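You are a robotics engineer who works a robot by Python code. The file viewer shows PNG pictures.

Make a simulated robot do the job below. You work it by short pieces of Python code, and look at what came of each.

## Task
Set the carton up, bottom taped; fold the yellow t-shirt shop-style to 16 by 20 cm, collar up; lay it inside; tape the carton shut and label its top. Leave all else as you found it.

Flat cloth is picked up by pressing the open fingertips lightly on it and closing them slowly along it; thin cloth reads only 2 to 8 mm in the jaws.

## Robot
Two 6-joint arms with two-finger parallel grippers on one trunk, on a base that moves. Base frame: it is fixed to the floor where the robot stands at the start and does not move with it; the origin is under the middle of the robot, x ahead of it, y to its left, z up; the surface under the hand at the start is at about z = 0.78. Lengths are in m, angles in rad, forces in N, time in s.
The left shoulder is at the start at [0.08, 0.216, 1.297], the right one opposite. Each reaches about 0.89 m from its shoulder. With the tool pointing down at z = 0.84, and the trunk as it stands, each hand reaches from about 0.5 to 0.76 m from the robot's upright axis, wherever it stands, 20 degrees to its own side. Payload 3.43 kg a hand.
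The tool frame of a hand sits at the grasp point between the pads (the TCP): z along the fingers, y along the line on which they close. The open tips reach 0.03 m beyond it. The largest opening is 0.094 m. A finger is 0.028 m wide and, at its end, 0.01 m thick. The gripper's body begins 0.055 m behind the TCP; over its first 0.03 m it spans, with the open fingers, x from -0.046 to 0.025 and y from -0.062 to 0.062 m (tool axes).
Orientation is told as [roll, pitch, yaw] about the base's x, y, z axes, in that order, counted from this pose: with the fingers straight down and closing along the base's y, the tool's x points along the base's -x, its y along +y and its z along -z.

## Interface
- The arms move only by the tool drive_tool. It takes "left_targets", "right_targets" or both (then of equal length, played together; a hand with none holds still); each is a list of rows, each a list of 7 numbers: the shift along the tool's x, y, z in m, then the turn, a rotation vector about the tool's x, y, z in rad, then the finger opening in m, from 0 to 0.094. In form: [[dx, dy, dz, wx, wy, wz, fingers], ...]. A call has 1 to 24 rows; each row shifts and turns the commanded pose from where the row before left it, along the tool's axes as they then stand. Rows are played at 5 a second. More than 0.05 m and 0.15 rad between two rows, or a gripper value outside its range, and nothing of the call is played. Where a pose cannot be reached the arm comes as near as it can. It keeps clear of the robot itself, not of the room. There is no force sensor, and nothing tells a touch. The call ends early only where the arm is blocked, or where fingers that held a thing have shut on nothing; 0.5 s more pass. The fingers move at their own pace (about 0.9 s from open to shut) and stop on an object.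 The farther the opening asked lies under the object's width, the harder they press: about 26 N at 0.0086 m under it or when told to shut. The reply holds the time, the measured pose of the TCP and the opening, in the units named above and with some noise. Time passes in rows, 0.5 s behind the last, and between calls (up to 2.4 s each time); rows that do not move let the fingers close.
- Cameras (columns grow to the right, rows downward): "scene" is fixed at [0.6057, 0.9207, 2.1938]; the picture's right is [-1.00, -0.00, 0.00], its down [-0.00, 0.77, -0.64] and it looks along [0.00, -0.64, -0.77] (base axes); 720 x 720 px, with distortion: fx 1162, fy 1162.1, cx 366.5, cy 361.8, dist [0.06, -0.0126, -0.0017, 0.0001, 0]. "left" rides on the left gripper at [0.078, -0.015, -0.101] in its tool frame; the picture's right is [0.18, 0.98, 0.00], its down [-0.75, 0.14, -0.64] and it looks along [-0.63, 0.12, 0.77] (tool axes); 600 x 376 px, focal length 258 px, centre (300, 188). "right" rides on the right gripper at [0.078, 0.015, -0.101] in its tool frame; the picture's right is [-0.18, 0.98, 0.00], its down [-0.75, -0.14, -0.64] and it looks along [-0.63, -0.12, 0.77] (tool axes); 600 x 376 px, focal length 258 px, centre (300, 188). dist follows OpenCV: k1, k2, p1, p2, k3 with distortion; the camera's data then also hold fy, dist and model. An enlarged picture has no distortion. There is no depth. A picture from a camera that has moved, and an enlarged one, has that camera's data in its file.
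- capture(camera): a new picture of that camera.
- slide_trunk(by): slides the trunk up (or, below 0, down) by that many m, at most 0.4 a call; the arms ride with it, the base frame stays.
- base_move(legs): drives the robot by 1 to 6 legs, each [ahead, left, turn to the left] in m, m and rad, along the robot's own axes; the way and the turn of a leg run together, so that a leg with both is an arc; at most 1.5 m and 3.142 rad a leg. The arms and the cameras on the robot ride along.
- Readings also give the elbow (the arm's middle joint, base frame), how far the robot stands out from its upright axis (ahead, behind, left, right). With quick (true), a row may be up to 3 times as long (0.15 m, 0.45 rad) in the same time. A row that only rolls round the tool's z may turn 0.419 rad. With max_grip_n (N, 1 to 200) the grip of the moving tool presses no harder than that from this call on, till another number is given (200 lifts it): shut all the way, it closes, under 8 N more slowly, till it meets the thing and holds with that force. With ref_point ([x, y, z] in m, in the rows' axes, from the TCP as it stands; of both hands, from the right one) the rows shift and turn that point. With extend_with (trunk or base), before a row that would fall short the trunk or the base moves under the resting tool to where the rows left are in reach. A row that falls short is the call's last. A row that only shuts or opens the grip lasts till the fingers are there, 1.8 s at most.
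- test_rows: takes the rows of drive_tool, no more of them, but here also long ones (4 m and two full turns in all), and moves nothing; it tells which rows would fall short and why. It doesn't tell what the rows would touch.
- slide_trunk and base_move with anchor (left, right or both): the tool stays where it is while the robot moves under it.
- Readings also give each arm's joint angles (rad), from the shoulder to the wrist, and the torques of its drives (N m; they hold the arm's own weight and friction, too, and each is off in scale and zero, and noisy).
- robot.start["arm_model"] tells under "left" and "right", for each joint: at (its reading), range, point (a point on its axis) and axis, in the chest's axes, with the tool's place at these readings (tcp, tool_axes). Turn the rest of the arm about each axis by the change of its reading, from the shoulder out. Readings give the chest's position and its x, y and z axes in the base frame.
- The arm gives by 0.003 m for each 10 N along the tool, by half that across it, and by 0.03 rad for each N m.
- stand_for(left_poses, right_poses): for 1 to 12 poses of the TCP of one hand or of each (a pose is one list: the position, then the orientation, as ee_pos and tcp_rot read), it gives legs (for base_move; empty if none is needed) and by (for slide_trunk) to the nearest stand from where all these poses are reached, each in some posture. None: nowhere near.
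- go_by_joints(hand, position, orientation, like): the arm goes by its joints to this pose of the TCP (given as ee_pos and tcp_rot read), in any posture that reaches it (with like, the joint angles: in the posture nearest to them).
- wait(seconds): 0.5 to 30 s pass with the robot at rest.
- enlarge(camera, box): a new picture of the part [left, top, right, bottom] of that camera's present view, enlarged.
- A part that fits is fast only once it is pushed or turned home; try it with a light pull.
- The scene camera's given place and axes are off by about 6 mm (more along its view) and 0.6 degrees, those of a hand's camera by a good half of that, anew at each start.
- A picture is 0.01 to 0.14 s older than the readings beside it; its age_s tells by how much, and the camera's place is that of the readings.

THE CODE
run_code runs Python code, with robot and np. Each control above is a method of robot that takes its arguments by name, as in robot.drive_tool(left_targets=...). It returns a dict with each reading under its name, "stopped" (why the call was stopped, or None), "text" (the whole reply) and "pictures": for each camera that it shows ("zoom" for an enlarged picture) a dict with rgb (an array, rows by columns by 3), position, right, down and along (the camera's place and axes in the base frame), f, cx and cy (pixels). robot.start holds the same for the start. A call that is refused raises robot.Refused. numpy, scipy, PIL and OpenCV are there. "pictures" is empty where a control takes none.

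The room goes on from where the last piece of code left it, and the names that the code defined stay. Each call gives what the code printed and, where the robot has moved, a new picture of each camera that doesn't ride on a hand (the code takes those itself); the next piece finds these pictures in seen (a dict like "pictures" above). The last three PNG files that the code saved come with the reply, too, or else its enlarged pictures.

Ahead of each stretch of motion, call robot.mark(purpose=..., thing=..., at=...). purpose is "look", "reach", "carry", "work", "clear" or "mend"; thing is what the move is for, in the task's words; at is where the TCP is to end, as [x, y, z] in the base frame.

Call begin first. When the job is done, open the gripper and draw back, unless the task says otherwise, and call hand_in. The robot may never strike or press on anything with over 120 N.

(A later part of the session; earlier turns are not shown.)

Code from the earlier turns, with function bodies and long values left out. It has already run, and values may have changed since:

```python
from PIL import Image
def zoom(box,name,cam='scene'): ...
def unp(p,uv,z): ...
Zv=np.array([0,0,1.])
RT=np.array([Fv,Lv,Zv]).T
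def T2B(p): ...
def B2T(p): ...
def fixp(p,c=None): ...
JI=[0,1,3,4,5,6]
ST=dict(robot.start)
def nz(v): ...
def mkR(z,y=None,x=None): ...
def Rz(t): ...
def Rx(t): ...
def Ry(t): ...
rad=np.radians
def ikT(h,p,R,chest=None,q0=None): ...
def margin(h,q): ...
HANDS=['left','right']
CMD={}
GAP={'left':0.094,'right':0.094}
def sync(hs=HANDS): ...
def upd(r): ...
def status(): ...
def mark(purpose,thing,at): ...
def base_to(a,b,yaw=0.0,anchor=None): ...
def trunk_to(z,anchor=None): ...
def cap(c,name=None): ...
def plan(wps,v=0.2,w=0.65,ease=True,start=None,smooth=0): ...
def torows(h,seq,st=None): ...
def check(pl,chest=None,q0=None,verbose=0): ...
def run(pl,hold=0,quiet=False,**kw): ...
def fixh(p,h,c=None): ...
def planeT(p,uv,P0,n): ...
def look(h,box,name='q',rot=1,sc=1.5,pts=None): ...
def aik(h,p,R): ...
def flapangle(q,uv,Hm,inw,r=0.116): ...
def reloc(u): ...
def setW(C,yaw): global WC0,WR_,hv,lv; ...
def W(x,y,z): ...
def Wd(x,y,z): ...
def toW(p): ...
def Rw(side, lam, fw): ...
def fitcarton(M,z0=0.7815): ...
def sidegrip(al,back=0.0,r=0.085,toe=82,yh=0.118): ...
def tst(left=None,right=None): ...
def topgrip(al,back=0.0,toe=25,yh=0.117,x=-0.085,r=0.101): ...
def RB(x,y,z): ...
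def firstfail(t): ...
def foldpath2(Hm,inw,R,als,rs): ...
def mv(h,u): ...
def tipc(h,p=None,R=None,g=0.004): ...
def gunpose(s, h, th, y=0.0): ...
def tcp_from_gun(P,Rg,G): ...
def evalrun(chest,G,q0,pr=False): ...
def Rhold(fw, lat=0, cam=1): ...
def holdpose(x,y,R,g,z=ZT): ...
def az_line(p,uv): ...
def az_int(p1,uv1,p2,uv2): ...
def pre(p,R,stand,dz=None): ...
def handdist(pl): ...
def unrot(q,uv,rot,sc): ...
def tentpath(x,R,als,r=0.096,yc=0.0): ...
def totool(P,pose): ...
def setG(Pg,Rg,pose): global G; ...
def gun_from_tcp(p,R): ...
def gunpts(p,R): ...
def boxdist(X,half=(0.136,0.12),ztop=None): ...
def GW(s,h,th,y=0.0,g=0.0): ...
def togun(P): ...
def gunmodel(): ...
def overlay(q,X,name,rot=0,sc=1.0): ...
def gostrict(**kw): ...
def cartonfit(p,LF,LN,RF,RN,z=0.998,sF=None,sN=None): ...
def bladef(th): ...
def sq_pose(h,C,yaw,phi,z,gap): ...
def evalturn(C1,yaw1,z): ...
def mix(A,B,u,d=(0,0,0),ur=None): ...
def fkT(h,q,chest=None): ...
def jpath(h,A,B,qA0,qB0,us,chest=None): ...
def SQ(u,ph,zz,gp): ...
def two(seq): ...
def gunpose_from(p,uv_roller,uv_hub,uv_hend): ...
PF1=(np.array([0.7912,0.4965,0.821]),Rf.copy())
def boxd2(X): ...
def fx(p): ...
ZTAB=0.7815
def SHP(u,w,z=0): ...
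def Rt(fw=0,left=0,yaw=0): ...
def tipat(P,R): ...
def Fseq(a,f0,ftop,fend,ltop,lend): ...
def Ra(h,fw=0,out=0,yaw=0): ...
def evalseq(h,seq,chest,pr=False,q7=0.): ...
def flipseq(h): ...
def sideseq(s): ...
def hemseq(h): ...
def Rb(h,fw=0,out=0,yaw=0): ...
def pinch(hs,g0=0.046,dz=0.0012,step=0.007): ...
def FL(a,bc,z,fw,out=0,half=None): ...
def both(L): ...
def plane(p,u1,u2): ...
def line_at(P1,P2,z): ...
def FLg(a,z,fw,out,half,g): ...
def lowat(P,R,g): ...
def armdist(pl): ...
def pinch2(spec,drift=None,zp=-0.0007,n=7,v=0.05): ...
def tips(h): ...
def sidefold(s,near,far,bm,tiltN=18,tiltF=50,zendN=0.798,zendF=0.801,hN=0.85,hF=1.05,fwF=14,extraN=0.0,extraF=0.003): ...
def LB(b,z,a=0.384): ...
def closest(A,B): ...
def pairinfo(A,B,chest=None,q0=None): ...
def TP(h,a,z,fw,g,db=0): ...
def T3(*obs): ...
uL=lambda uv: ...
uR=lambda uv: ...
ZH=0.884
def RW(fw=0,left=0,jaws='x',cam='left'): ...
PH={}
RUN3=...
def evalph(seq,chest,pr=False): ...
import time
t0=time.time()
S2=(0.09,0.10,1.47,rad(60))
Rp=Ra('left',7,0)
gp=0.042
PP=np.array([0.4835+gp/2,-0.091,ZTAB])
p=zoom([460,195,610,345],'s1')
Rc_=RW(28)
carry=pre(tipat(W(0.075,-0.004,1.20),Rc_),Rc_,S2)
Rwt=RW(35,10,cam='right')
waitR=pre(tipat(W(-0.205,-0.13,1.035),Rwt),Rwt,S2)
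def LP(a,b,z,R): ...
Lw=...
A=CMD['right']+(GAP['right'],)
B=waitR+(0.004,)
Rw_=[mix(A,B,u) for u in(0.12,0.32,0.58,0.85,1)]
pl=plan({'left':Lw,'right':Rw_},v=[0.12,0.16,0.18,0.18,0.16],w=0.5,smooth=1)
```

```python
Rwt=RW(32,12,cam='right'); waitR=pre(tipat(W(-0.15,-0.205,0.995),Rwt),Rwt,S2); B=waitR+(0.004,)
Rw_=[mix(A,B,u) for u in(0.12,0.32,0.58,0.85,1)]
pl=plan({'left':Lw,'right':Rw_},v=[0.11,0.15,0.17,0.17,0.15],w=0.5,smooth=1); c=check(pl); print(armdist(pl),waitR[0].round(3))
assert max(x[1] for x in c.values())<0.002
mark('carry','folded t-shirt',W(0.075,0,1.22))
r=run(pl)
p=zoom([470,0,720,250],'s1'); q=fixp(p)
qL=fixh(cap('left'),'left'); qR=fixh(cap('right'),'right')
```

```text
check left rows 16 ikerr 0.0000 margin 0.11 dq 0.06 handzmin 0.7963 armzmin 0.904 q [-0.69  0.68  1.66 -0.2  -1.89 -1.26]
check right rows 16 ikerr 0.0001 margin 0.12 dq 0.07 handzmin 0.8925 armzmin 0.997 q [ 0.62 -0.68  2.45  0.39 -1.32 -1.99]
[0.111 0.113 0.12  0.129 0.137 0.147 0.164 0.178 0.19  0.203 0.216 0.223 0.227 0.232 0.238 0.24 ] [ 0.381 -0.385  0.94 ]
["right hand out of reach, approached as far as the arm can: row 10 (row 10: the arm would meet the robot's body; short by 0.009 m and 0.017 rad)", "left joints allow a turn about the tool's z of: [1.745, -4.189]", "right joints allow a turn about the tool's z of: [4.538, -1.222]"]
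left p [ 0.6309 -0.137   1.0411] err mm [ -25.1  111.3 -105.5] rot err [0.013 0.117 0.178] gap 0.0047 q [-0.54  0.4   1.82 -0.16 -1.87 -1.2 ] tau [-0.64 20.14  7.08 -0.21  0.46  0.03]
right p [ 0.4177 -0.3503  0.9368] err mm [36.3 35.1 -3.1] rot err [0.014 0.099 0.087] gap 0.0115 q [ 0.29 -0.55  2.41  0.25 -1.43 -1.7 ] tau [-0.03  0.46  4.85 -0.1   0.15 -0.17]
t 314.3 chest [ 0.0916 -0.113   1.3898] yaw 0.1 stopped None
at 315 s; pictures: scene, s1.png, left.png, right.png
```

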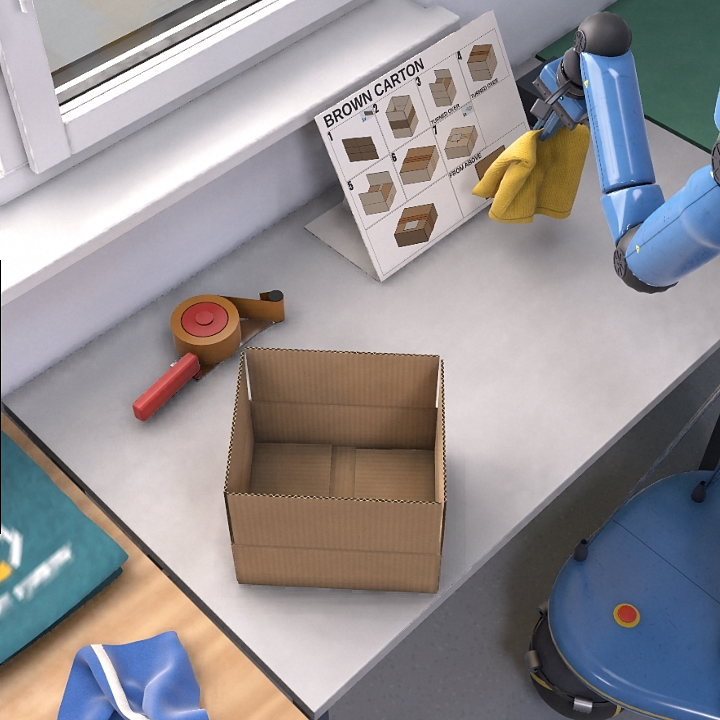

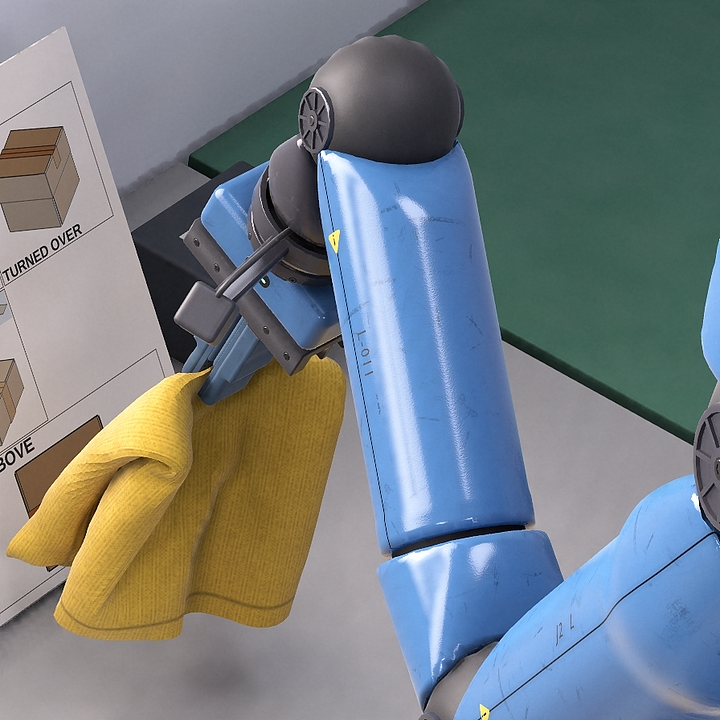

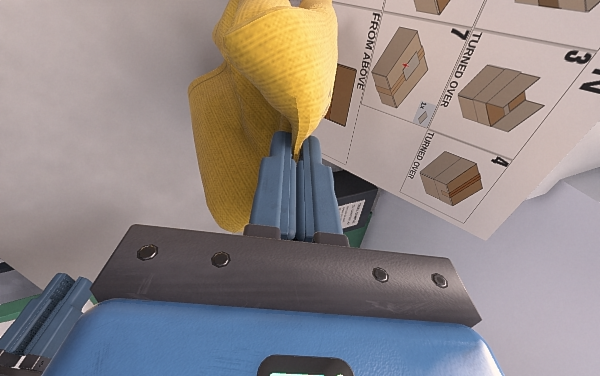

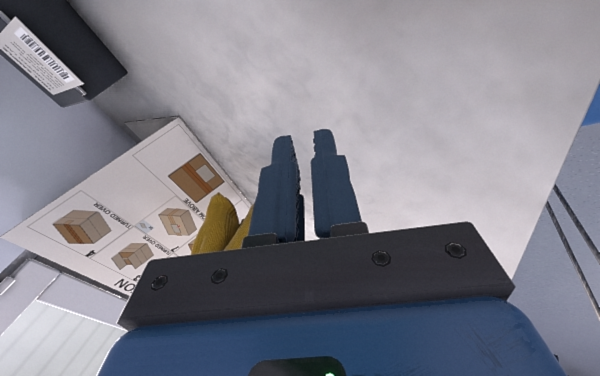

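```python
sync(); GAP['left']=0.0; GAP['right']=0.0115
_run0=run
def run(pl,hold=0,quiet=False,**kw):
    pl={h:list(s)+[s[-1]]*hold for h,s in pl.items()}
    N=len(next(iter(pl.values()))); nc=int(np.ceil(N/24)); sz=int(np.ceil(N/nc))
    for i in range(0,N,sz):
        args={h+'_targets':torows(h,s[i:i+sz]) for h,s in pl.items()}
        r=robot.drive_tool(**args,**kw); upd(r)
        for h,s in pl.items():
            x=s[i:i+sz][-1]; CMD[h]=(x[0],x[1]); GAP[h]=x[2]
        extra=[l for l in r['text'].split('\n') if not l.startswith(('t:','left_','right_','trunk travel','robot x','stands out','chest')) and 'joints allow a turn' not in l]
        if extra: print(extra)
        if r['stopped'] or any('out of reach' in l for l in extra):
            r=dict(r); r['stopped']=r['stopped'] or 'out of reach'
            print('STOPPED',r['stopped']); status(); sync(list(pl)); return r
    if not quiet: status()
    return r
def test(pl):
    N=len(next(iter(pl.values()))); idx=np.unique(np.linspace(0,N-1,min(N,24)).round().astype(int))
    r=robot.test_rows(**{h+'_targets':torows(h,[s[i] for i in idx]) for h,s in pl.items()}); print('TEST',r['text'][:600]); return r
A=CMD['right']+(GAP['right'],); B=(np.array([0.44,-0.40,0.955]),A[1],0.004)
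Lw=[mix(CMD['left']+(0.0,),carry+(0.0,),0.5,(0.004,0.008,0.004)),carry+(0.0,)]
pl=plan({'left':Lw,'right':[mix(A,B,0.5),B]},v=0.16,w=0.5); c=check(pl); r=test(pl)
p=zoom([450,90,630,270],'s1'); q=fixp(p)
```

```text
check left rows 6 ikerr 0.0000 margin 0.10 dq 0.06 handzmin 1.0211 armzmin 1.030 q [-0.69  0.68  1.67 -0.2  -1.89 -1.26]
check right rows 6 ikerr 0.0001 margin 0.16 dq 0.05 handzmin 0.9030 armzmin 1.002 q [ 0.5  -0.4   2.39  0.33 -1.6  -1.86]
TEST right hand would fall short: row 1, 2, 3, 4, 5, 6 (row 1: the arm would meet the robot's body; short by 0.006 m and 0.0 rad; no clear posture reaches the last pose from here; it does with the base 0.0 m ahead and 0.1 to the left; it does with the tool turned by [-0.122, 0.192, -0.122] rad about the base axes; with extend_with the robot looks for a place from which the rows are in reach)
at 315 s; pictures: scene, s1.png
```

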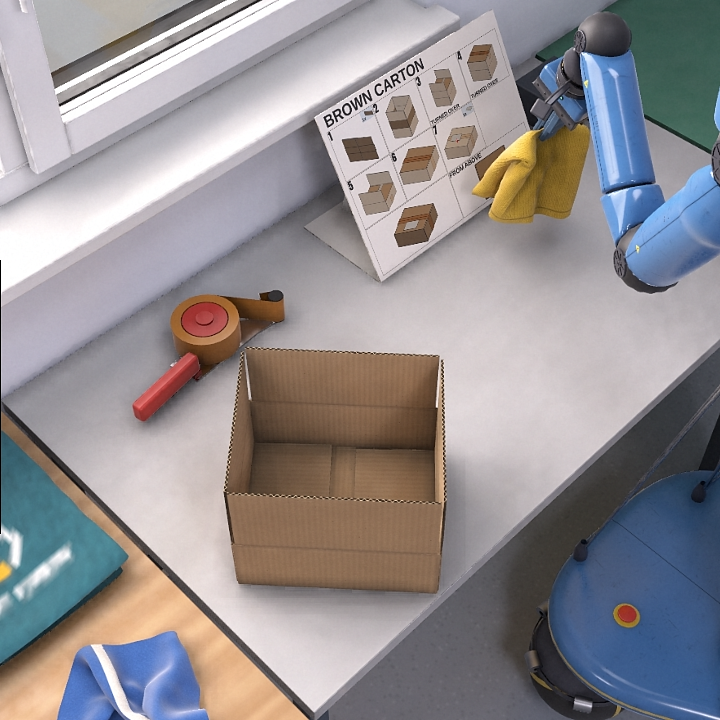

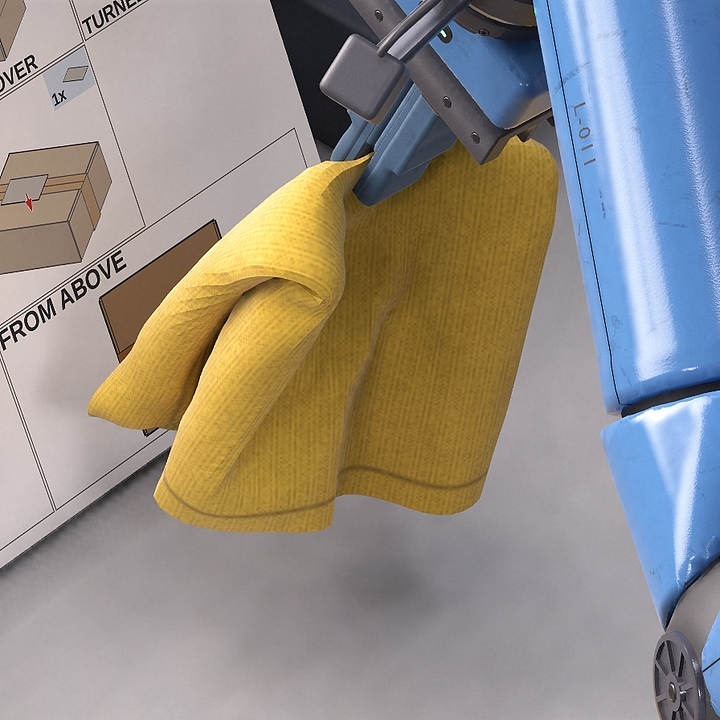

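```python
Rwt=RW(25,12,cam='right'); waitR=pre(tipat(W(-0.06,-0.225,1.0),Rwt),Rwt,S2); B=waitR+(0.004,); print(waitR[0].round(3))
pl=plan({'left':Lw,'right':[mix(A,B,0.5,(0.015,0.01,0)),B]},v=0.16,w=0.5); c=check(pl); r=test(pl)
def testat(h,seq,stand,first=()):
    s=list(first)+[pre(x[0],x[1],stand)+(0.004,) for x in seq]
    r=robot.test_rows(**{h+'_targets':torows(h,s)}); print('TEST',r['text'][:400])
for fw,lf in((35,10),(20,10),(25,0),(15,0)):
    R=RW(fw,lf,cam='right'); print(fw,lf)
    seq=[(tipat(W(x,y,z),R),R) for x,y,z in[(-0.12,-0.18,1.0),(-0.175,-0.10,0.99),(-0.165,-0.04,0.975),(-0.085,-0.04,0.885)]]
    testat('right',seq,S2,[mix(A,B,0.5,(0.015,0.01,0)),B]); evalph([('right',)+x for x in seq],S2,True)
```

```text
[ 0.466 -0.43   0.946]
check left rows 6 ikerr 0.0000 margin 0.10 dq 0.06 handzmin 1.0211 armzmin 1.030 q [-0.69  0.68  1.67 -0.2  -1.89 -1.26]
check right rows 6 ikerr 0.0000 margin 0.17 dq 0.07 handzmin 0.9021 armzmin 1.001 q [ 0.54 -0.3   2.29  0.31 -1.62 -1.8 ]
TEST every row is in reach
35 10
TEST right hand would fall short: row 1, 2, 3 (row 1: the arm would meet the robot's body; short by 0.04 m and 0.035 rad; another posture of the arm reaches the last pose; with extend_with the robot looks for a place from which the rows are in reach)
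   right [-0.137 -0.185  1.024] [ 0.33 -0.64  2.43  0.22 -1.19 -1.7 ] 0.0 elb [-0.57 -0.2   1.16] wr [-0.25 -0.22  1.19]
   right [-0.192 -0.105  1.014] [-0.49 -0.73  2.43 -0.3  -1.14 -0.81] 0.0 elb [-0.54 -0.36  1.18] wr [-0.31 -0.14  1.18]
   right [-0.182 -0.045  0.999] [-0.72 -0.56  2.31 -0.41 -1.27 -0.6 ] 0.0 elb [-0.47 -0.35  1.14] wr [-0.3  -0.08  1.16]
   right [-0.102 -0.045  0.909] [-0.4  -0.39  1.93 -0.27 -0.96 -0.86] 0.0 elb [-0.46 -0.28  1.12] wr [-0.22 -0.08  1.07]
20 10
TEST right hand would fall short: row 1, 2, 3 (row 1: the arm would meet the robot's body; short by 0.04 m and 0.035 rad; another posture of the arm reaches the last pose; with extend_with the robot looks for a place from which the rows are in reach)
   right [-0.13  -0.185  1.028] [ 0.32 -0.44  2.42  0.19 -1.63 -1.59] 0.0 elb [-0.51 -0.21  1.13] wr [-0.2  -0.22  1.22]
   right [-0.185 -0.105  1.018] [-0.24 -0.57  2.45 -0.01 -1.49 -1.09] 0.0 elb [-0.53 -0.3   1.15] wr [-0.25 -0.14  1.21]
   right [-0.175 -0.045  1.003] [-0.48 -0.44  2.33 -0.11 -1.52 -0.85] 0.0 elb [-0.47 -0.3   1.13] wr [-0.24 -0.08  1.19]
   right [-0.095 -0.045  0.913] [-0.27 -0.27  1.93 -0.03 -1.27 -1.05] 0.0 elb [-0.44 -0.25  1.11] wr [-0.16 -0.08  1.1 ]
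25 0
TEST right hand would fall short: row 1, 2 (row 1: the arm would meet the robot's body; short by 0.04 m and 0.035 rad; another posture of the arm reaches the last pose; with extend_with the robot looks for a place from which the rows are in reach)
   right [-0.133 -0.18   1.027] [ 0.07 -0.5   2.44 -0.09 -1.51 -1.38] 0.0 elb [-0.52 -0.24  1.13] wr [-0.22 -0.18  1.21]
   right [-0.188 -0.1    1.017] [-0.53 -0.54  2.43 -0.31 -1.57 -0.81] 0.0 elb [-0.49 -0.33  1.14] wr [-0.27 -0.1   1.2 ]
   right [-0.178 -0.04   1.002] [-0.69 -0.38  2.28 -0.36 -1.64 -0.67] 0.0 elb [-0.44 -0.3   1.12] wr [-0.26 -0.04  1.19]
   right [-0.098 -0.04   0.912] [-0.44 -0.25  1.9  -0.29 -1.32 -0.83] 0.0 elb [-0.42 -0.25  1.11] wr [-0.18 -0.04  1.1 ]
15 0
TEST right hand would fall short: row 1, 2 (row 1: the arm would meet the robot's body; short by 0.04 m and 0.035 rad; another posture of the arm reaches the last pose; with extend_with the robot looks for a place from which the rows are in reach)
   right [-0.128 -0.18   1.029] [ 0.11 -0.37  2.4  -0.04 -1.77 -1.42] 0.0 elb [-0.48 -0.23  1.12] wr [-0.18 -0.18  1.23]
   right [-0.183 -0.1    1.019] [-0.38 -0.44  2.41 -0.16 -1.76 -0.96] 0.0 elb [-0.48 -0.29  1.13] wr [-0.24 -0.1   1.22]
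   right [-0.173 -0.04   1.004] [-0.55 -0.3   2.27 -0.2  -1.79 -0.8 ] 0.0 elb [-0.43 -0.27  1.11] wr [-0.23 -0.04  1.2 ]
   right [-0.093 -0.04   0.914] [-0.35 -0.17  1.87 -0.15 -1.49 -0.94] 0.0 elb [-0.4  -0.23  1.11] wr [-0.15 -0.04  1.11]
at 315 s; pictures: scene
```

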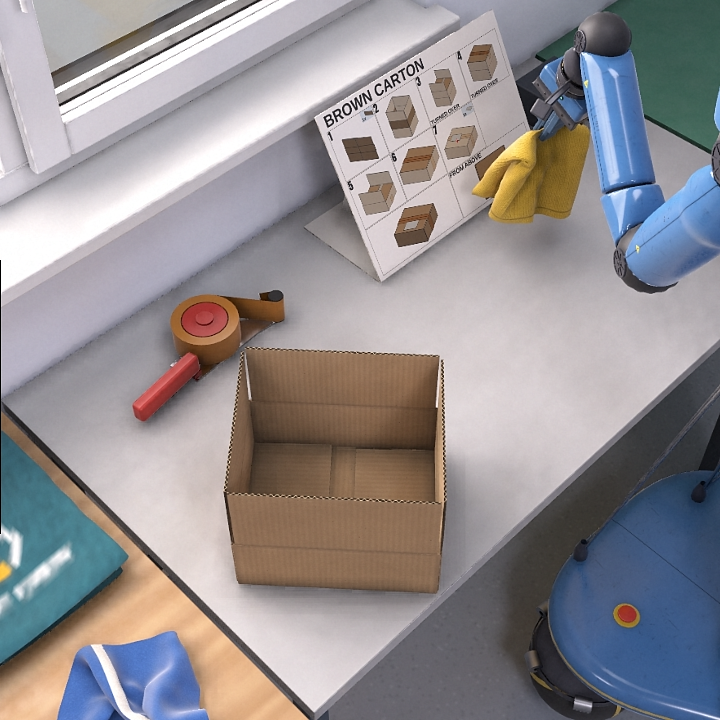

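```python
mark('carry','folded t-shirt',W(0.075,0,1.22))
r=run(pl)
for fw,lf in((35,10),(20,10),(25,0)):
    R=RW(fw,lf,cam='right'); print(fw,lf)
    seq=[(tipat(W(x,y,z),R),R) for x,y,z in[(-0.09,-0.16,1.025),(-0.15,-0.10,1.025),(-0.17,-0.05,1.0),(-0.165,-0.04,0.975),(-0.085,-0.04,0.885)]]
    testat('right',seq,S2)
p=zoom([500,0,720,220],'s1'); q=fixp(p)
qR=fixh(cap('right'),'right')
```

```text
left p [ 0.6557 -0.2482  1.1461] err mm [-0.2  0.1 -0.5] rot err [ 0.    -0.005  0.   ] gap 0.0045 q [-0.7   0.68  1.67 -0.2  -1.88 -1.26] tau [-0.64 25.12  6.54 -0.21  0.53  0.03]
right p [ 0.4652 -0.4298  0.947 ] err mm [-1.   0.6  0.8] rot err [-0.005  0.     0.   ] gap 0.004 q [ 0.53 -0.3   2.29  0.31 -1.62 -1.8 ] tau [-0.78  4.05  5.1  -0.04  0.11 -0.06]
t 317.1 chest [ 0.0916 -0.113   1.3898] yaw 0.1 stopped None
35 10
TEST right hand would fall short: row 1, 2, 3, 4, 5 (row 1: the arm would meet the robot's body; short by 0.074 m and 0.175 rad; another posture of the arm reaches the last pose; with extend_with the robot looks for a place from which the rows are in reach)
20 10
TEST every row is in reach
25 0
TEST every row is in reach
at 319 s; pictures: scene, s1.png, right.png
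```

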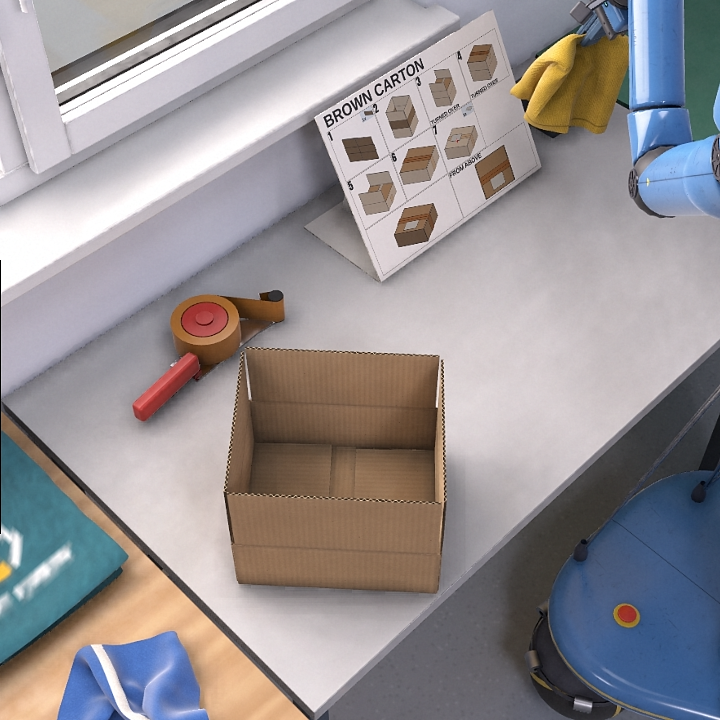

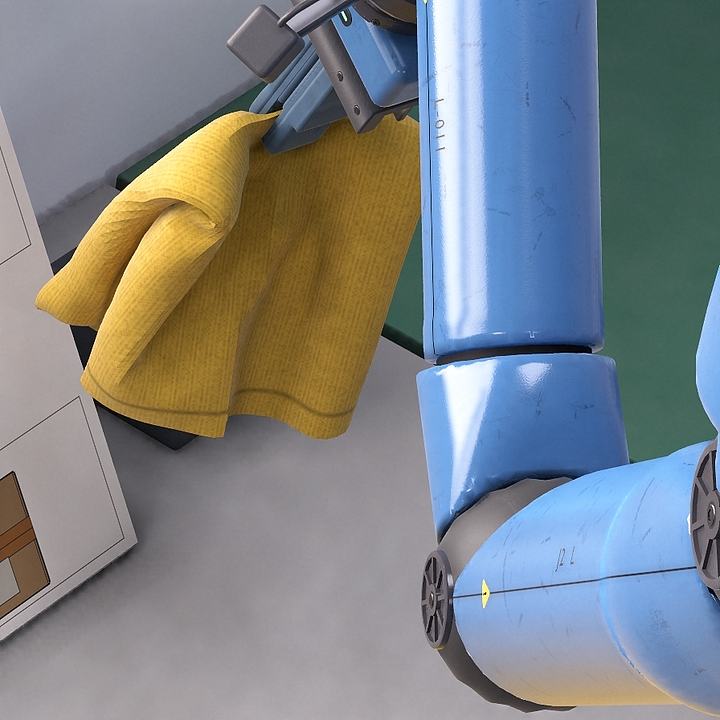

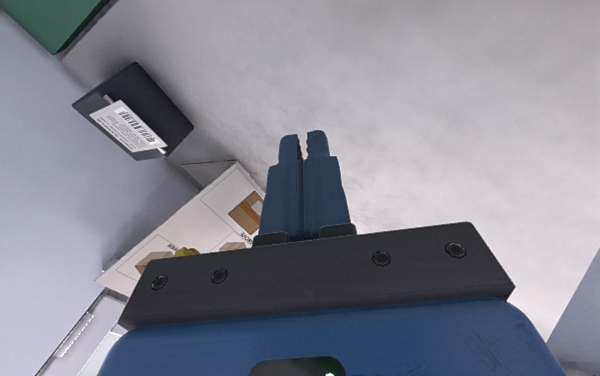

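```python
LB3=look('right',[60,70,200,175],'h2',rot=0,sc=1.5)
T=tips('left'); n=nz(CMD['left'][1][:,2]*[1,1,0]); lat=np.cross(Zv,n)
for nm,uv in [('hem L',(80,385)),('hem mid',(222,437)),('hem R',(340,435)),('shoulder L',(38,303)),('fold L',(215,222)),('fold R',(410,120))]:
    print(nm,[ (off,np.round([(X-T)@lat,X[2]-T[2]],3)) for off in(-0.02,0.01,0.04) for X in [np.ravel(planeT(q,uv,T+n*off,n))]])
qL=look('left',[150,0,450,250],'h1',rot=0,sc=1.3)
for z in(1.47,1.485,1.5): print(z,[ (k,np.round(evalph(PH[k],(0.09,0.10,z,rad(60))),3)) for k in('lay','flapL','flapR')])
```

```text
hem L [(-0.02, array([ 0.115, -0.102])), (0.01, array([ 0.092, -0.131])), (0.04, array([ 0.07 , -0.159]))]
hem mid [(-0.02, array([ 0.022, -0.168])), (0.01, array([-0.003, -0.198])), (0.04, array([-0.028, -0.229]))]
hem R [(-0.02, array([-0.056, -0.195])), (0.01, array([-0.082, -0.226])), (0.04, array([-0.109, -0.257]))]
shoulder L [(-0.02, array([ 0.146, -0.043])), (0.01, array([ 0.124, -0.07 ])), (0.04, array([ 0.102, -0.097]))]
fold L [(-0.02, array([ 0.048, -0.029])), (0.01, array([ 0.024, -0.056])), (0.04, array([-0.001, -0.083]))]
fold R [(-0.02, array([-0.061, -0.006])), (0.01, array([-0.088, -0.032])), (0.04, array([-0.115, -0.059]))]
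1.47 [('lay', array([0.   , 0.221, 1.04 ])), ('flapL', array([0.   , 0.389, 1.06 ])), ('flapR', array([0.   , 0.258, 1.051]))]
1.485 [('lay', array([0.   , 0.255, 1.04 ])), ('flapL', array([0.   , 0.438, 1.06 ])), ('flapR', array([0.   , 0.304, 1.051]))]
1.5 [('lay', array([0.004, 0.194, 1.04 ])), ('flapL', array([0.   , 0.488, 1.06 ])), ('flapR', array([0.   , 0.351, 1.051]))]
at 319 s; pictures: h2.png, h1.png
```

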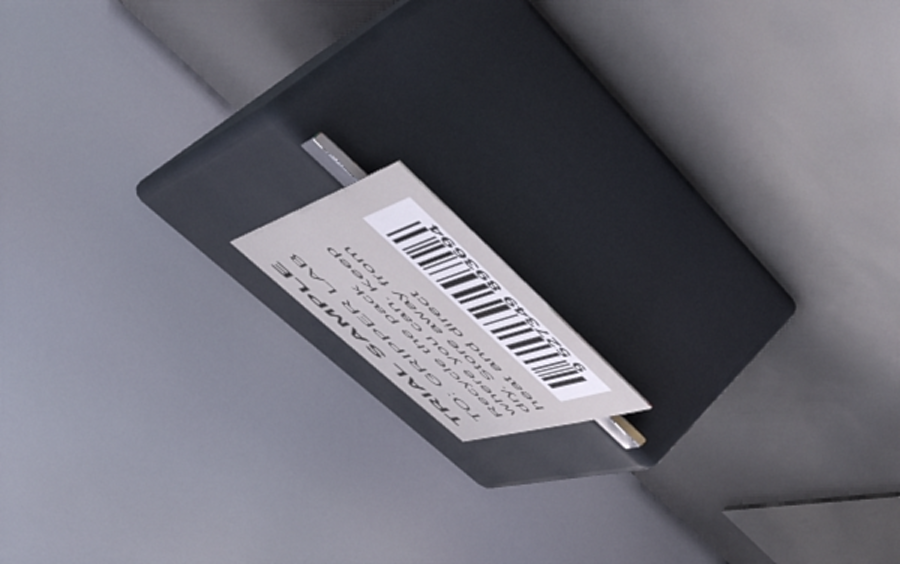

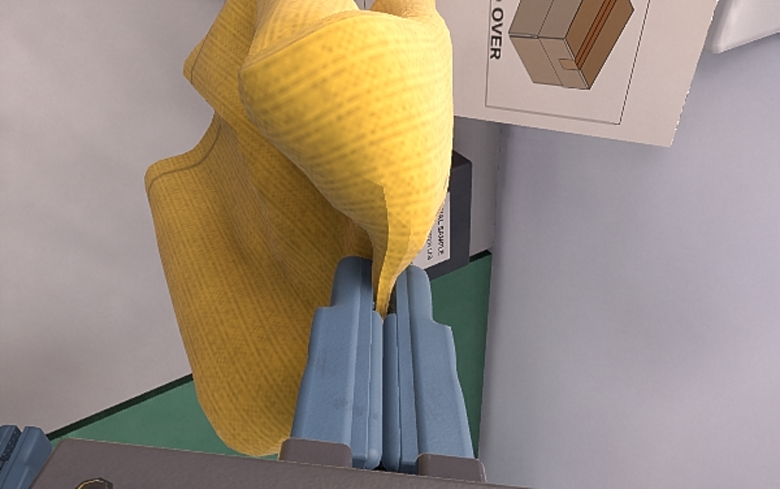

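```python
uL=lambda uv:(qL,unrot(qL,uv,0,1.3))
for nm,a,b in [('hem R',(340,435),(146,178)),('hem mid',(222,437),(186,76)),('fold R',(410,122),(235,452)),('fold L',(215,222),(243,75))]:
    X,e=T3((q,a),uL(b)); print(nm,'fwd %.3f left %.3f dz %.3f'%((X-T)@n,(X-T)@lat,X[2]-T[2]),e)
```

```text
hem R fwd -0.042 left -0.033 dz -0.172 [0.0028 0.0028]
hem mid fwd -0.018 left 0.020 dz -0.170 [0.0005 0.0005]
fold R fwd -0.046 left -0.037 dz 0.014 [0.0019 0.0019]
fold L fwd -0.034 left 0.056 dz -0.017 [0.0019 0.0019]
at 319 s; pictures: none, as the robot has not moved
```

```python
S2=(0.09,0.10,1.485,rad(60))
mark('carry','folded t-shirt',W(0.075,0,1.23))
r=trunk_to(1.485)
if not r['stopped']: r=base_to(0.09,0.10,rad(60))
for h in HANDS: print(h,toW(tips(h)).round(4),(WR_.T@CMD[h][1]).round(2))
p=zoom([130,110,490,470],'s1'); q=fixp(p)
qL=fixh(cap('left'),'left'); qR=fixh(cap('right'),'right')
```

```text
left p [ 0.6559 -0.248   1.2406] err mm [0. 0. 0.] rot err [0. 0. 0.] gap 0.0045 q [-0.7   0.68  1.67 -0.2  -1.88 -1.26] tau [-0.61 26.46  6.74 -0.25  0.44 -0.01]
right p [ 0.4651 -0.4305  1.0414] err mm [0. 0. 0.] rot err [0. 0. 0.] gap 0.004 q [ 0.54 -0.3   2.29  0.31 -1.61 -1.8 ] tau [-1.32  4.44  4.7  -0.09  0.06 -0.08]
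t 320.3 chest [ 0.0917 -0.113   1.4848] yaw 0.1 stopped None
left p [0.4922 0.5135 1.2419] err mm [0. 0. 0.] rot err [0. 0. 0.] gap 0.0043 q [-0.7   0.68  1.67 -0.21 -1.88 -1.26] tau [-0.34 25.62  6.58 -0.28  0.42  0.07]
right p [0.552  0.2574 1.0423] err mm [0. 0. 0.] rot err [0. 0. 0.] gap 0.004 q [ 0.53 -0.3   2.3   0.3  -1.62 -1.8 ] tau [-0.36  3.25  4.77  0.06  0.13 -0.17]
t 323.9 chest [0.0895 0.0956 1.4848] yaw 59.6 stopped None
left [ 0.071  -0.0108  1.2155] [[ 0.    0.88  0.47]
 [ 1.   -0.    0.  ]
 [ 0.    0.47 -0.88]]
right [-0.0657 -0.2306  1.0157] [[ 0.08 -0.91  0.42]
 [-0.98  0.01  0.2 ]
 [-0.18 -0.42 -0.89]]
at 326 s; pictures: scene, s1.png, left.png, right.png
```

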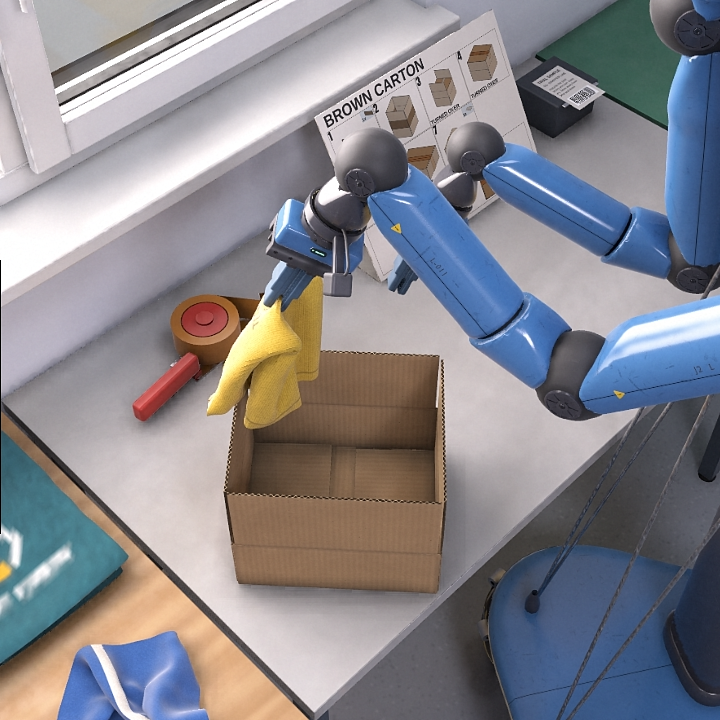

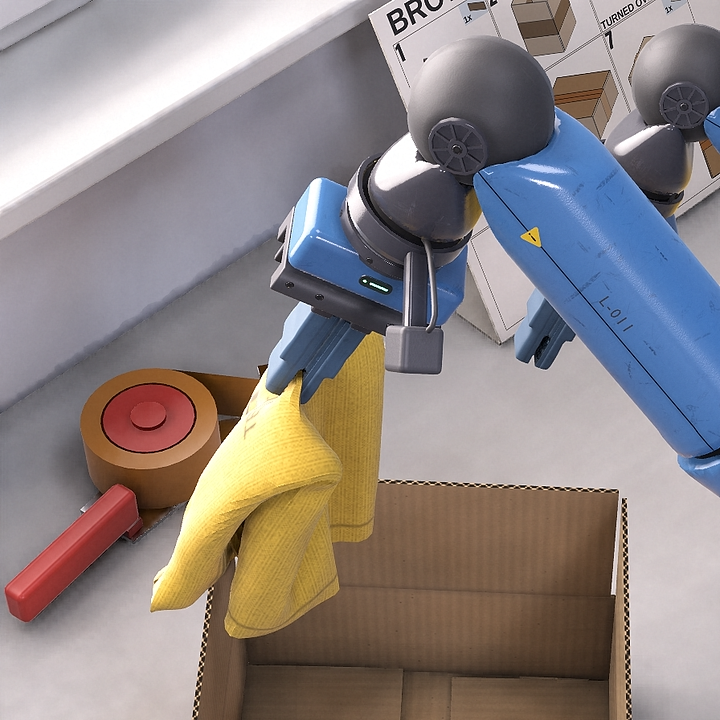

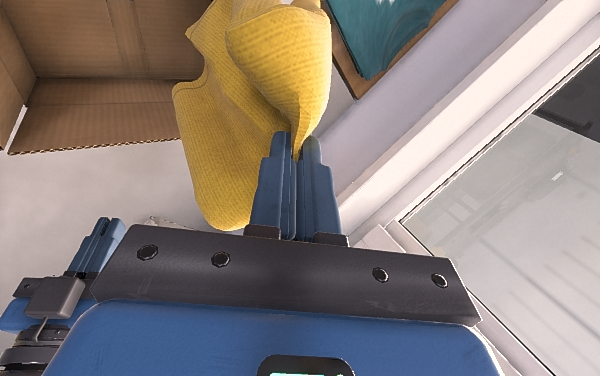

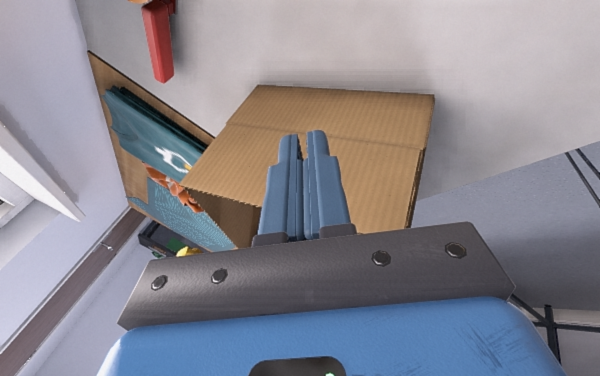

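```python
q_old=q if False else None
p=zoom([185,260,365,440],'s1'); q=fixp(p)
qL=look('left',[150,0,360,240],'h1',rot=0,sc=1.3)
qR=look('right',[140,170,280,270],'h2',rot=0,sc=1.2)
```

```text
at 326 s; pictures: s1.png, h1.png, h2.png
```

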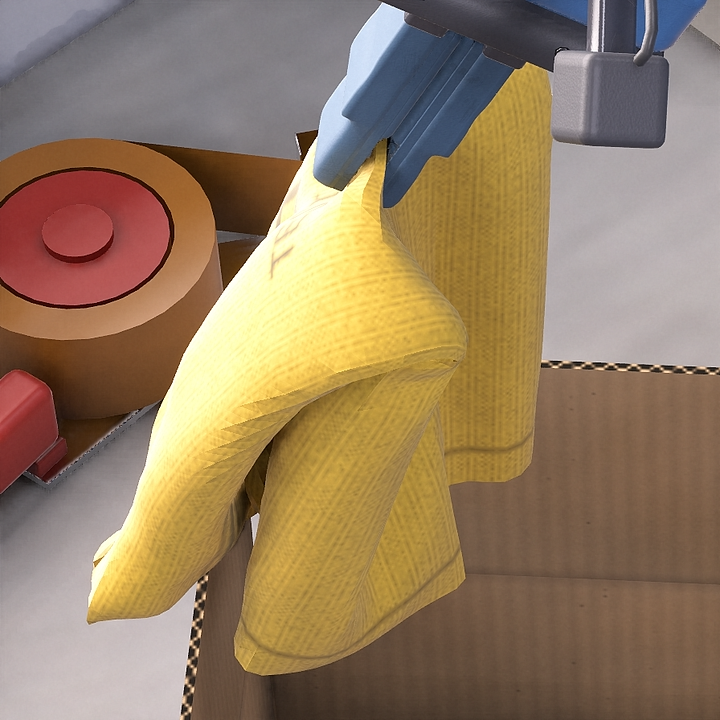

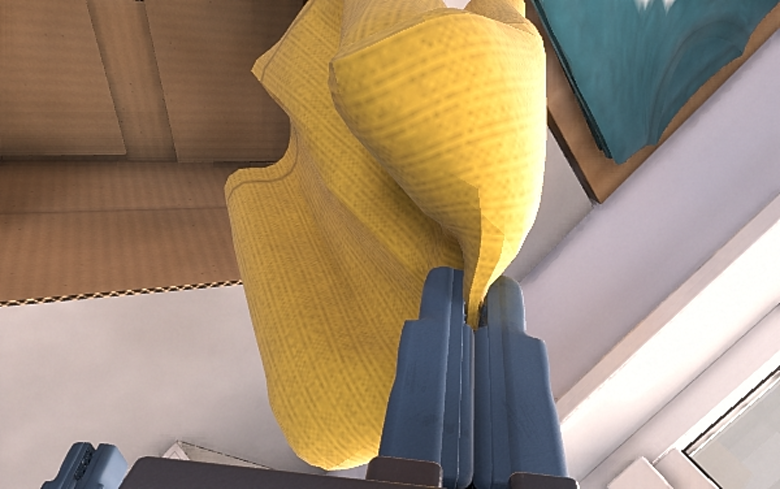

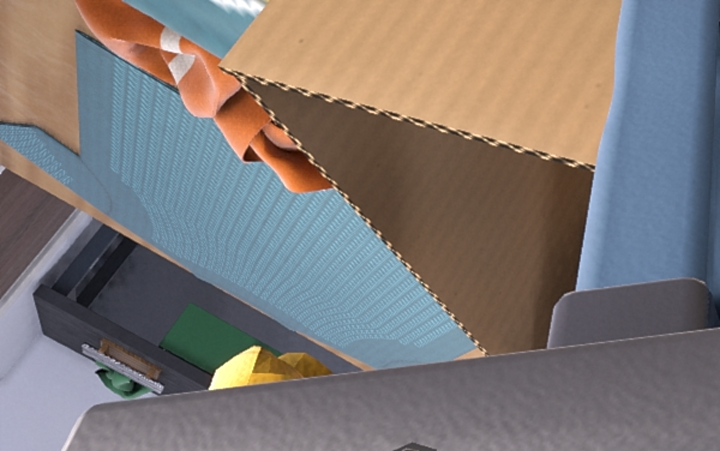

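```python
qo=fixp(robot.enlarge(camera='scene',box=[500,0,720,220])['pictures']['zoom'])
p_old,R_old=np.array([0.6557,-0.2482,1.1461]),carry[1]; p_new,R_new=CMD['left']
M=R_new@R_old.T
qm=dict(qo); qm['position']=T2B(p_new+M@(B2T(qo['position'])-p_old))
for k in('right','down','along'): qm[k]=RT@M@RT.T@np.array(qo[k])
uL=lambda uv:(qL,unrot(qL,uv,0,1.3)); T=toW(tips('left'))
for nm,obs in [('shoulder L',[(q,(89,622)),(qm,(37,303))]),('hem L',[(q,(240,662)),(qm,(81,383))]),('hem mid',[(q,(465,577)),(qm,(223,437)),uL((252,71))]),('hem R',[(q,(530,470)),(qm,(343,433)),uL((226,183))]),('hem valley',[(q,(447,483)),(qm,(232,415))]),('fold L',[(q,(458,362)),(qm,(215,222)),uL((331,62))]),('fold R',[(q,(540,72)),(qm,(410,122)),uL((320,465))]),('shoulder L inner',[(q,(170,608)),(qm,(92,327))])]:
    X,e=T3(*obs); print(nm,(toW(X)-T).round(3),toW(X).round(3),e)
Image.fromarray(p['rgb'][:8,:8]).save('x.png')
```

```text
shoulder L [ 0.082  0.073 -0.133] [0.153 0.062 1.083] [0.0007 0.0007]
hem L [ 0.038  0.071 -0.154] [0.109 0.06  1.062] [0.0014 0.0014]
hem mid [-0.026  0.026 -0.162] [0.045 0.015 1.054] [0.0012 0.0012 0.0014]
hem R [-0.042 -0.031 -0.172] [ 0.029 -0.041  1.043] [0.0038 0.0059 0.0026]
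hem valley [-0.02   0.012 -0.148] [0.051 0.001 1.067] [0.009 0.009]
fold L [-0.033  0.059 -0.017] [0.038 0.049 1.198] [0.0023 0.0018 0.0007]
fold R [-0.049 -0.03   0.015] [ 0.022 -0.041  1.231] [0.0071 0.0066 0.0031]
shoulder L inner [ 0.06   0.055 -0.142] [0.131 0.045 1.073] [0.0025 0.0025]
at 326 s; pictures: x.png
```

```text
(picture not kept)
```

```python
def LW(x,y,z,fw,yaw=0,g=0.0,left=0):
    R=Rz(rad(yaw))@RW(fw,left); return (tipat(W(x,y,z),R),R,g)
def rectdist(X,O,U,V,lu,lv_):
    d=X-O; u=np.clip(d@U,0,lu); v=np.clip(d@V,0,lv_); return np.linalg.norm(d-u[:,None]*U-v[:,None]*V,axis=1)
def flaprects(ang=(0,0,0,0)):
    """near, far, left, right flaps (deg inward) and the four walls, in W"""
    out={}
    for nm,O,U,lu,inw,a in(('near',[-0.1345,-0.115,ZH],[0,1,0],0.23,[1,0,0],ang[0]),('far',[0.1345,-0.115,ZH],[0,1,0],0.23,[-1,0,0],ang[1]),('left',[-0.134,0.1185,ZH],[1,0,0],0.268,[0,-1,0],ang[2]),('right',[-0.134,-0.1185,ZH],[1,0,0],0.268,[0,1,0],ang[3])):
        O=np.array(O,float);U=np.array(U,float);inw=np.array(inw,float)
        out[nm]=(O,U,inw*np.sin(rad(a))+Zv*np.cos(rad(a)),lu,0.117); out[nm+'wall']=(O,U,-Zv,lu,0.1)
    return out
def handcloud(h,p,R,g,fingers=True):
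    s=1 if h=='right' else -1; P=[]
    if fingers:
        for x in(-0.014,0.014):
            for y in(-1,1):
                for z,t in((0.03,0.008),(0.015,0.011),(0.0,0.015),(-0.02,0.016),(-0.04,0.017),(-0.055,0.018)): P+=[[x,y*(g/2+t),z],[x,y*g/2,z]]
    for z in(-0.055,-0.07,-0.085,-0.11):
        for x in np.linspace(-0.046,0.025,4):
            for y in np.linspace(-0.056,0.056,5): P.append([x,y,z])
    for t in np.arange(0,6.28,0.52):
        for z in(-0.125,-0.15,-0.18): P.append([0.042*np.cos(t),0.042*np.sin(t),z])
    for dx in(-0.018,0,0.018):
        for dy in(-0.02,0.02):
            for dz in (-0.03,0.012): P.append([0.078+dx,s*0.015+dy,-0.101+dz])
    return np.array(P)@R.T+p
def boxclear(h,seq,angs=None,fingers=True,pr=True,chest=None):
    q=np.array(ST[h+'_joint angles']); out=[]
    for k,(p,R,g) in enumerate(seq):
        q,e,J=ikT(h,p,R,chest,q); rs=flaprects(angs[k] if angs is not None else (0,0,0,0))
        H=toW(handcloud(h,p,R,g,fingers)); A_=toW(np.array([J[2]+(J[4]-J[2])*t for t in np.linspace(0,1,16)]))
        dh={n:rectdist(H,*r_).min() for n,r_ in rs.items()}; da={n:rectdist(A_,*r_).min()-0.048 for n,r_ in rs.items()}
        nh=min(dh,key=dh.get); na=min(da,key=da.get); out.append((dh[nh],da[na]))
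        if pr: print('  ',k,toW(p+0.03*R[:,2]).round(3),'hand %.3f %s arm %.3f %s e%.3f m%.2f'%(dh[nh],nh,da[na],na,e,margin(h,q)))
    return np.array(out)
Lw=[LW(0.045,-0.012,1.175,25),LW(0.04,-0.012,1.115,16),LW(0.055,-0.012,1.045,7),LW(0.072,-0.012,0.988,2)]
pl=plan({'left':Lw},v=0.13,w=0.4,smooth=1); c=check(pl); boxclear('left',pl['left'][::2]); r=test(pl)
```

```text
check left rows 11 ikerr 0.0000 margin 0.12 dq 0.16 handzmin 0.9877 armzmin 1.096 q [-0.63  0.81  0.75 -0.01 -1.53 -1.22]
   0 [ 0.063 -0.011  1.203] hand 0.213 far arm 0.213 near e0.000 m0.12
   1 [ 0.045 -0.012  1.162] hand 0.183 right arm 0.210 near e0.000 m0.13
   2 [ 0.042 -0.012  1.114] hand 0.143 far arm 0.205 near e0.000 m0.15
   3 [ 0.05  -0.012  1.067] hand 0.102 far arm 0.198 near e0.000 m0.22
   4 [ 0.062 -0.012  1.022] hand 0.068 far arm 0.195 near e0.000 m0.34
   5 [ 0.072 -0.012  0.988] hand 0.052 far arm 0.185 far e0.000 m0.48
TEST every row is in reach
at 326 s; pictures: scene
```

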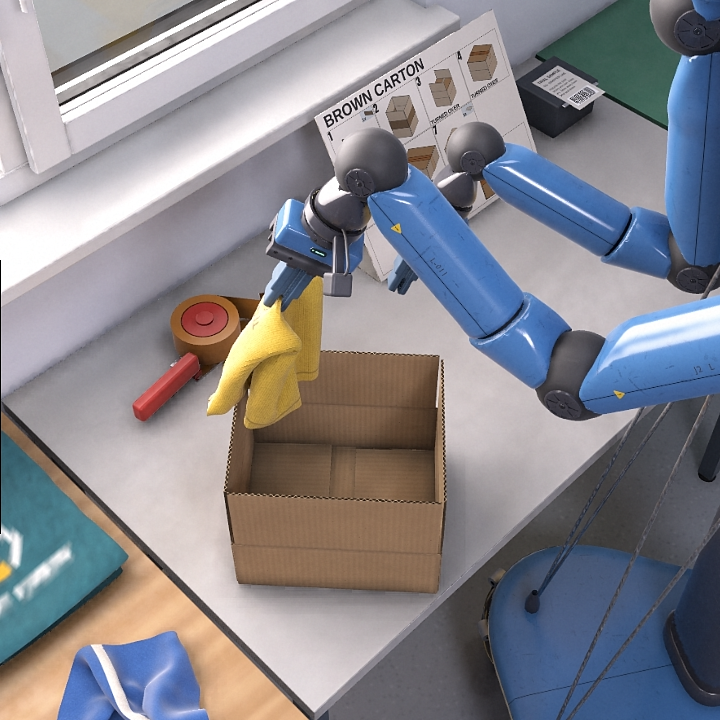

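```python
mark('carry','folded t-shirt into the carton',W(-0.04,-0.005,0.835))
r=run(pl)
p=zoom([210,340,400,530],'s1'); q=fixp(p)
qL=look('left',[100,0,460,260],'h1',rot=0,sc=1.4)
```

```text
left p [0.5033 0.5237 1.0179] err mm [ 0.   1.1 -0.1] rot err [-0.001 -0.006  0.   ] gap 0.0043 q [-0.62  0.8   0.77 -0.01 -1.53 -1.22] tau [-1.15 27.89  8.05 -0.05 -0.03  0.06]
right p [0.552  0.2585 1.0421] err mm [-0.   1.1 -0.2] rot err [0. 0. 0.] gap 0.004 q [ 0.53 -0.3   2.3   0.3  -1.62 -1.8 ] tau [-0.99  4.68  4.74 -0.01  0.08 -0.19]
t 328.2 chest [0.0894 0.0974 1.4848] yaw 59.6 stopped None
at 330 s; pictures: scene, s1.png, h1.png
```

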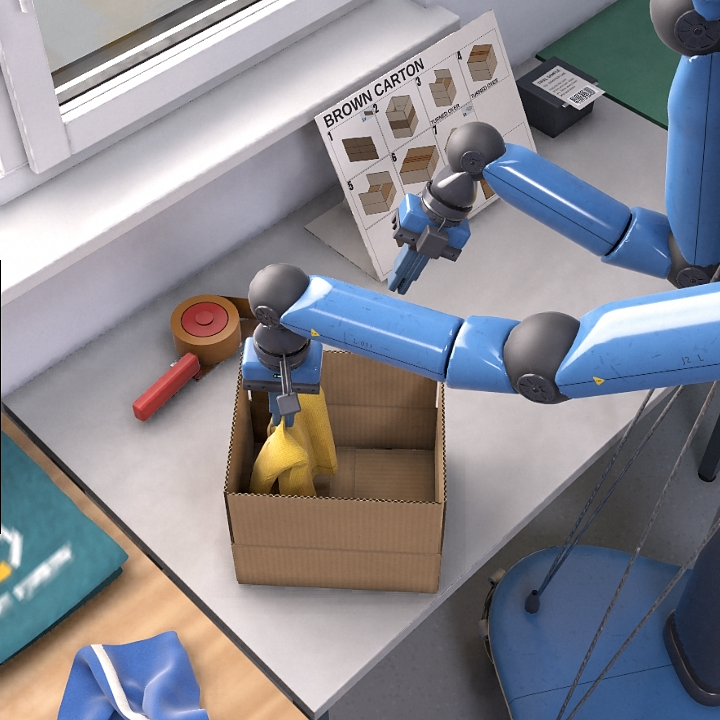

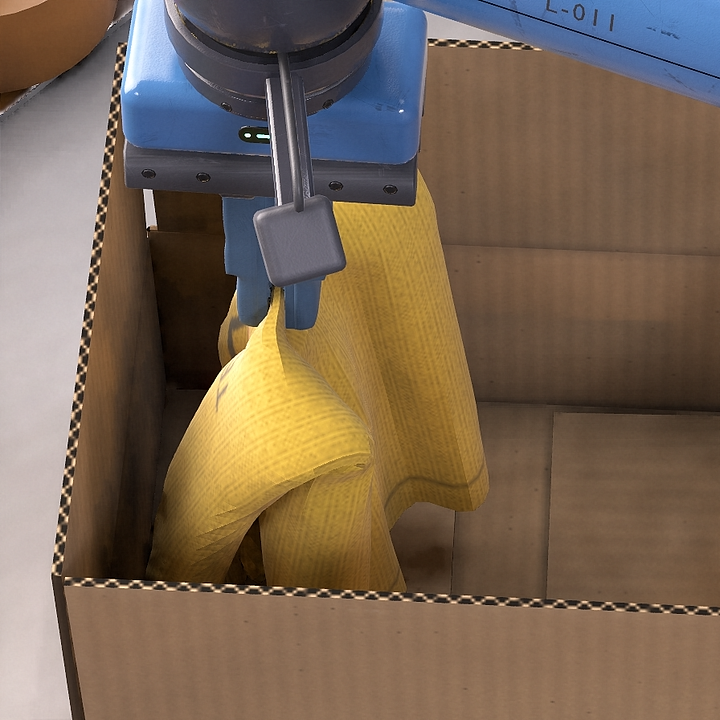

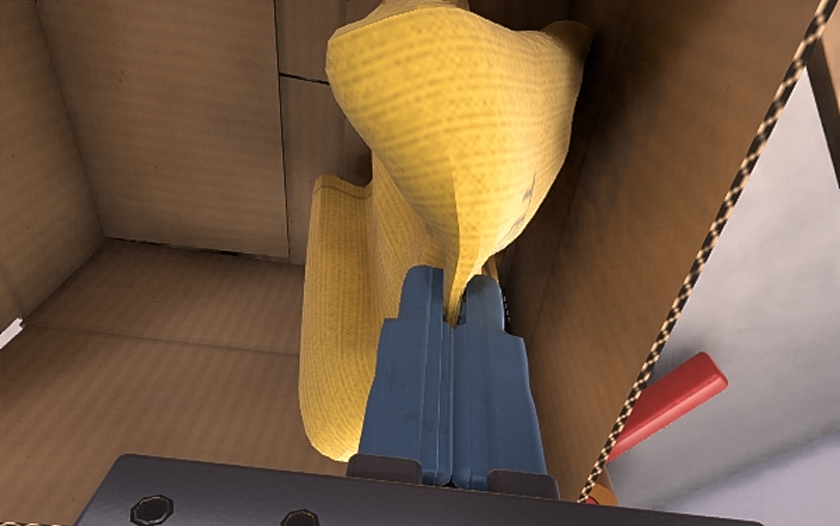

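```python
uL=lambda uv:(qL,unrot(qL,uv,0,1.4)); T=toW(tips('left'))
for nm,obs in [('hem R',[(q,(487,503)),uL((318,177))]),('hem bend',[(q,(415,503)),uL((362,186))]),('fold L',[(q,(371,462)),uL((329,42))]),('fold R',[(q,(420,172)),uL((340,458))]),('carton floor pt',[(q,(553,412)),uL((289,258))])]:
    X,e=T3(*obs); print(nm,(toW(X)-T).round(3),toW(X).round(3),e)
for z in(0.83,0.85,0.87): print('shoulder L',toW(B2T(unp(qL,unrot(qL,(585,25),0,1.4),z))[0]).round(3))
```

```text
hem R [-0.065 -0.031 -0.168] [ 0.007 -0.043  0.82 ] [0.002 0.002]
hem bend [-0.039 -0.031 -0.167] [ 0.033 -0.043  0.821] [0.0002 0.0002]
fold L [-0.036  0.061 -0.011] [0.036 0.049 0.977] [0.0001 0.0001]
fold R [-0.035 -0.072 -0.011] [ 0.037 -0.084  0.977] [0.0094 0.0094]
carton floor pt [-0.087 -0.102 -0.203] [-0.015 -0.114  0.786] [0.0004 0.0004]
shoulder L [0.13  0.053 0.83 ]
shoulder L [0.125 0.054 0.85 ]
shoulder L [0.12  0.056 0.87 ]
at 330 s; pictures: none, as the robot has not moved
```

```python
def LY(x,y,z,fw,yaw=0,g=0.0):
    R=WR_@Ry(-rad(fw))@Rz(rad(yaw))@mkR([0,0,-1],x=(0,1,0)); return (tipat(W(x,y,z),R),R,g)
L1=[LY(0.088,-0.008,0.985,9,18),LY(0.103,-0.004,0.972,15,28),LY(0.102,-0.004,0.952,15,28),LY(0.075,-0.004,0.947,15,27),LY(0.04,-0.004,0.938,15,23),LY(0.015,-0.004,0.92,14,18)]
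L2=[LY(-0.015,-0.004,0.888,11,11),LY(-0.045,-0.004,0.85,6,4),LY(-0.07,-0.004,0.82,0,0),LY(-0.085,-0.004,0.806,-5,0)]
pl=plan({'left':L1+L2},v=0.09,w=0.45); c=check(pl); boxclear('left',pl['left']); r=test(pl)
```

```text
check left rows 22 ikerr 0.0001 margin 0.48 dq 0.12 handzmin 0.8051 armzmin 0.913 q [-0.7   0.46  0.79  0.04 -1.32 -1.15]
   0 [ 0.074 -0.012  0.988] hand 0.050 far arm 0.185 far e0.000 m0.48
   1 [ 0.078 -0.011  0.987] hand 0.045 far arm 0.185 far e0.000 m0.50
   2 [ 0.082 -0.01   0.986] hand 0.040 far arm 0.184 far e0.000 m0.52
   3 [ 0.087 -0.008  0.985] hand 0.036 far arm 0.184 far e0.000 m0.54
   4 [ 0.092 -0.007  0.981] hand 0.030 far arm 0.180 near e0.000 m0.58
   5 [ 0.099 -0.005  0.976] hand 0.023 far arm 0.174 near e0.000 m0.64
   6 [ 0.103 -0.004  0.967] hand 0.019 far arm 0.166 far e0.000 m0.69
   7 [ 0.099 -0.004  0.951] hand 0.022 far arm 0.154 far e0.000 m0.74
   8 [ 0.082 -0.004  0.948] hand 0.040 far arm 0.146 near e0.000 m0.69
   9 [ 0.065 -0.004  0.944] hand 0.050 far arm 0.135 near e0.000 m0.65
   10 [ 0.048 -0.004  0.94 ] hand 0.051 right arm 0.127 near e0.000 m0.63
   11 [ 0.032 -0.004  0.933] hand 0.050 left arm 0.118 near e0.000 m0.62
   12 [ 0.018 -0.004  0.922] hand 0.043 left arm 0.108 near e0.000 m0.62
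   13 [ 0.005 -0.004  0.91 ] hand 0.035 left arm 0.098 near e0.000 m0.62
   14 [-0.007 -0.004  0.896] hand 0.029 left arm 0.087 near e0.000 m0.63
   15 [-0.019 -0.004  0.883] hand 0.027 left arm 0.076 near e0.000 m0.64
   16 [-0.03  -0.004  0.869] hand 0.026 near arm 0.065 near e0.000 m0.65
   17 [-0.042 -0.004  0.854] hand 0.019 near arm 0.053 near e0.000 m0.66
   18 [-0.053 -0.004  0.84 ] hand 0.015 near arm 0.042 near e0.000 m0.67
   19 [-0.065 -0.004  0.826] hand 0.010 near arm 0.031 near e0.000 m0.67
   20 [-0.078 -0.004  0.812] hand 0.005 near arm 0.023 near e0.000 m0.68
   21 [-0.085 -0.004  0.806] hand 0.001 near arm 0.019 near e0.000 m0.68
TEST every row is in reach
at 330 s; pictures: scene
```

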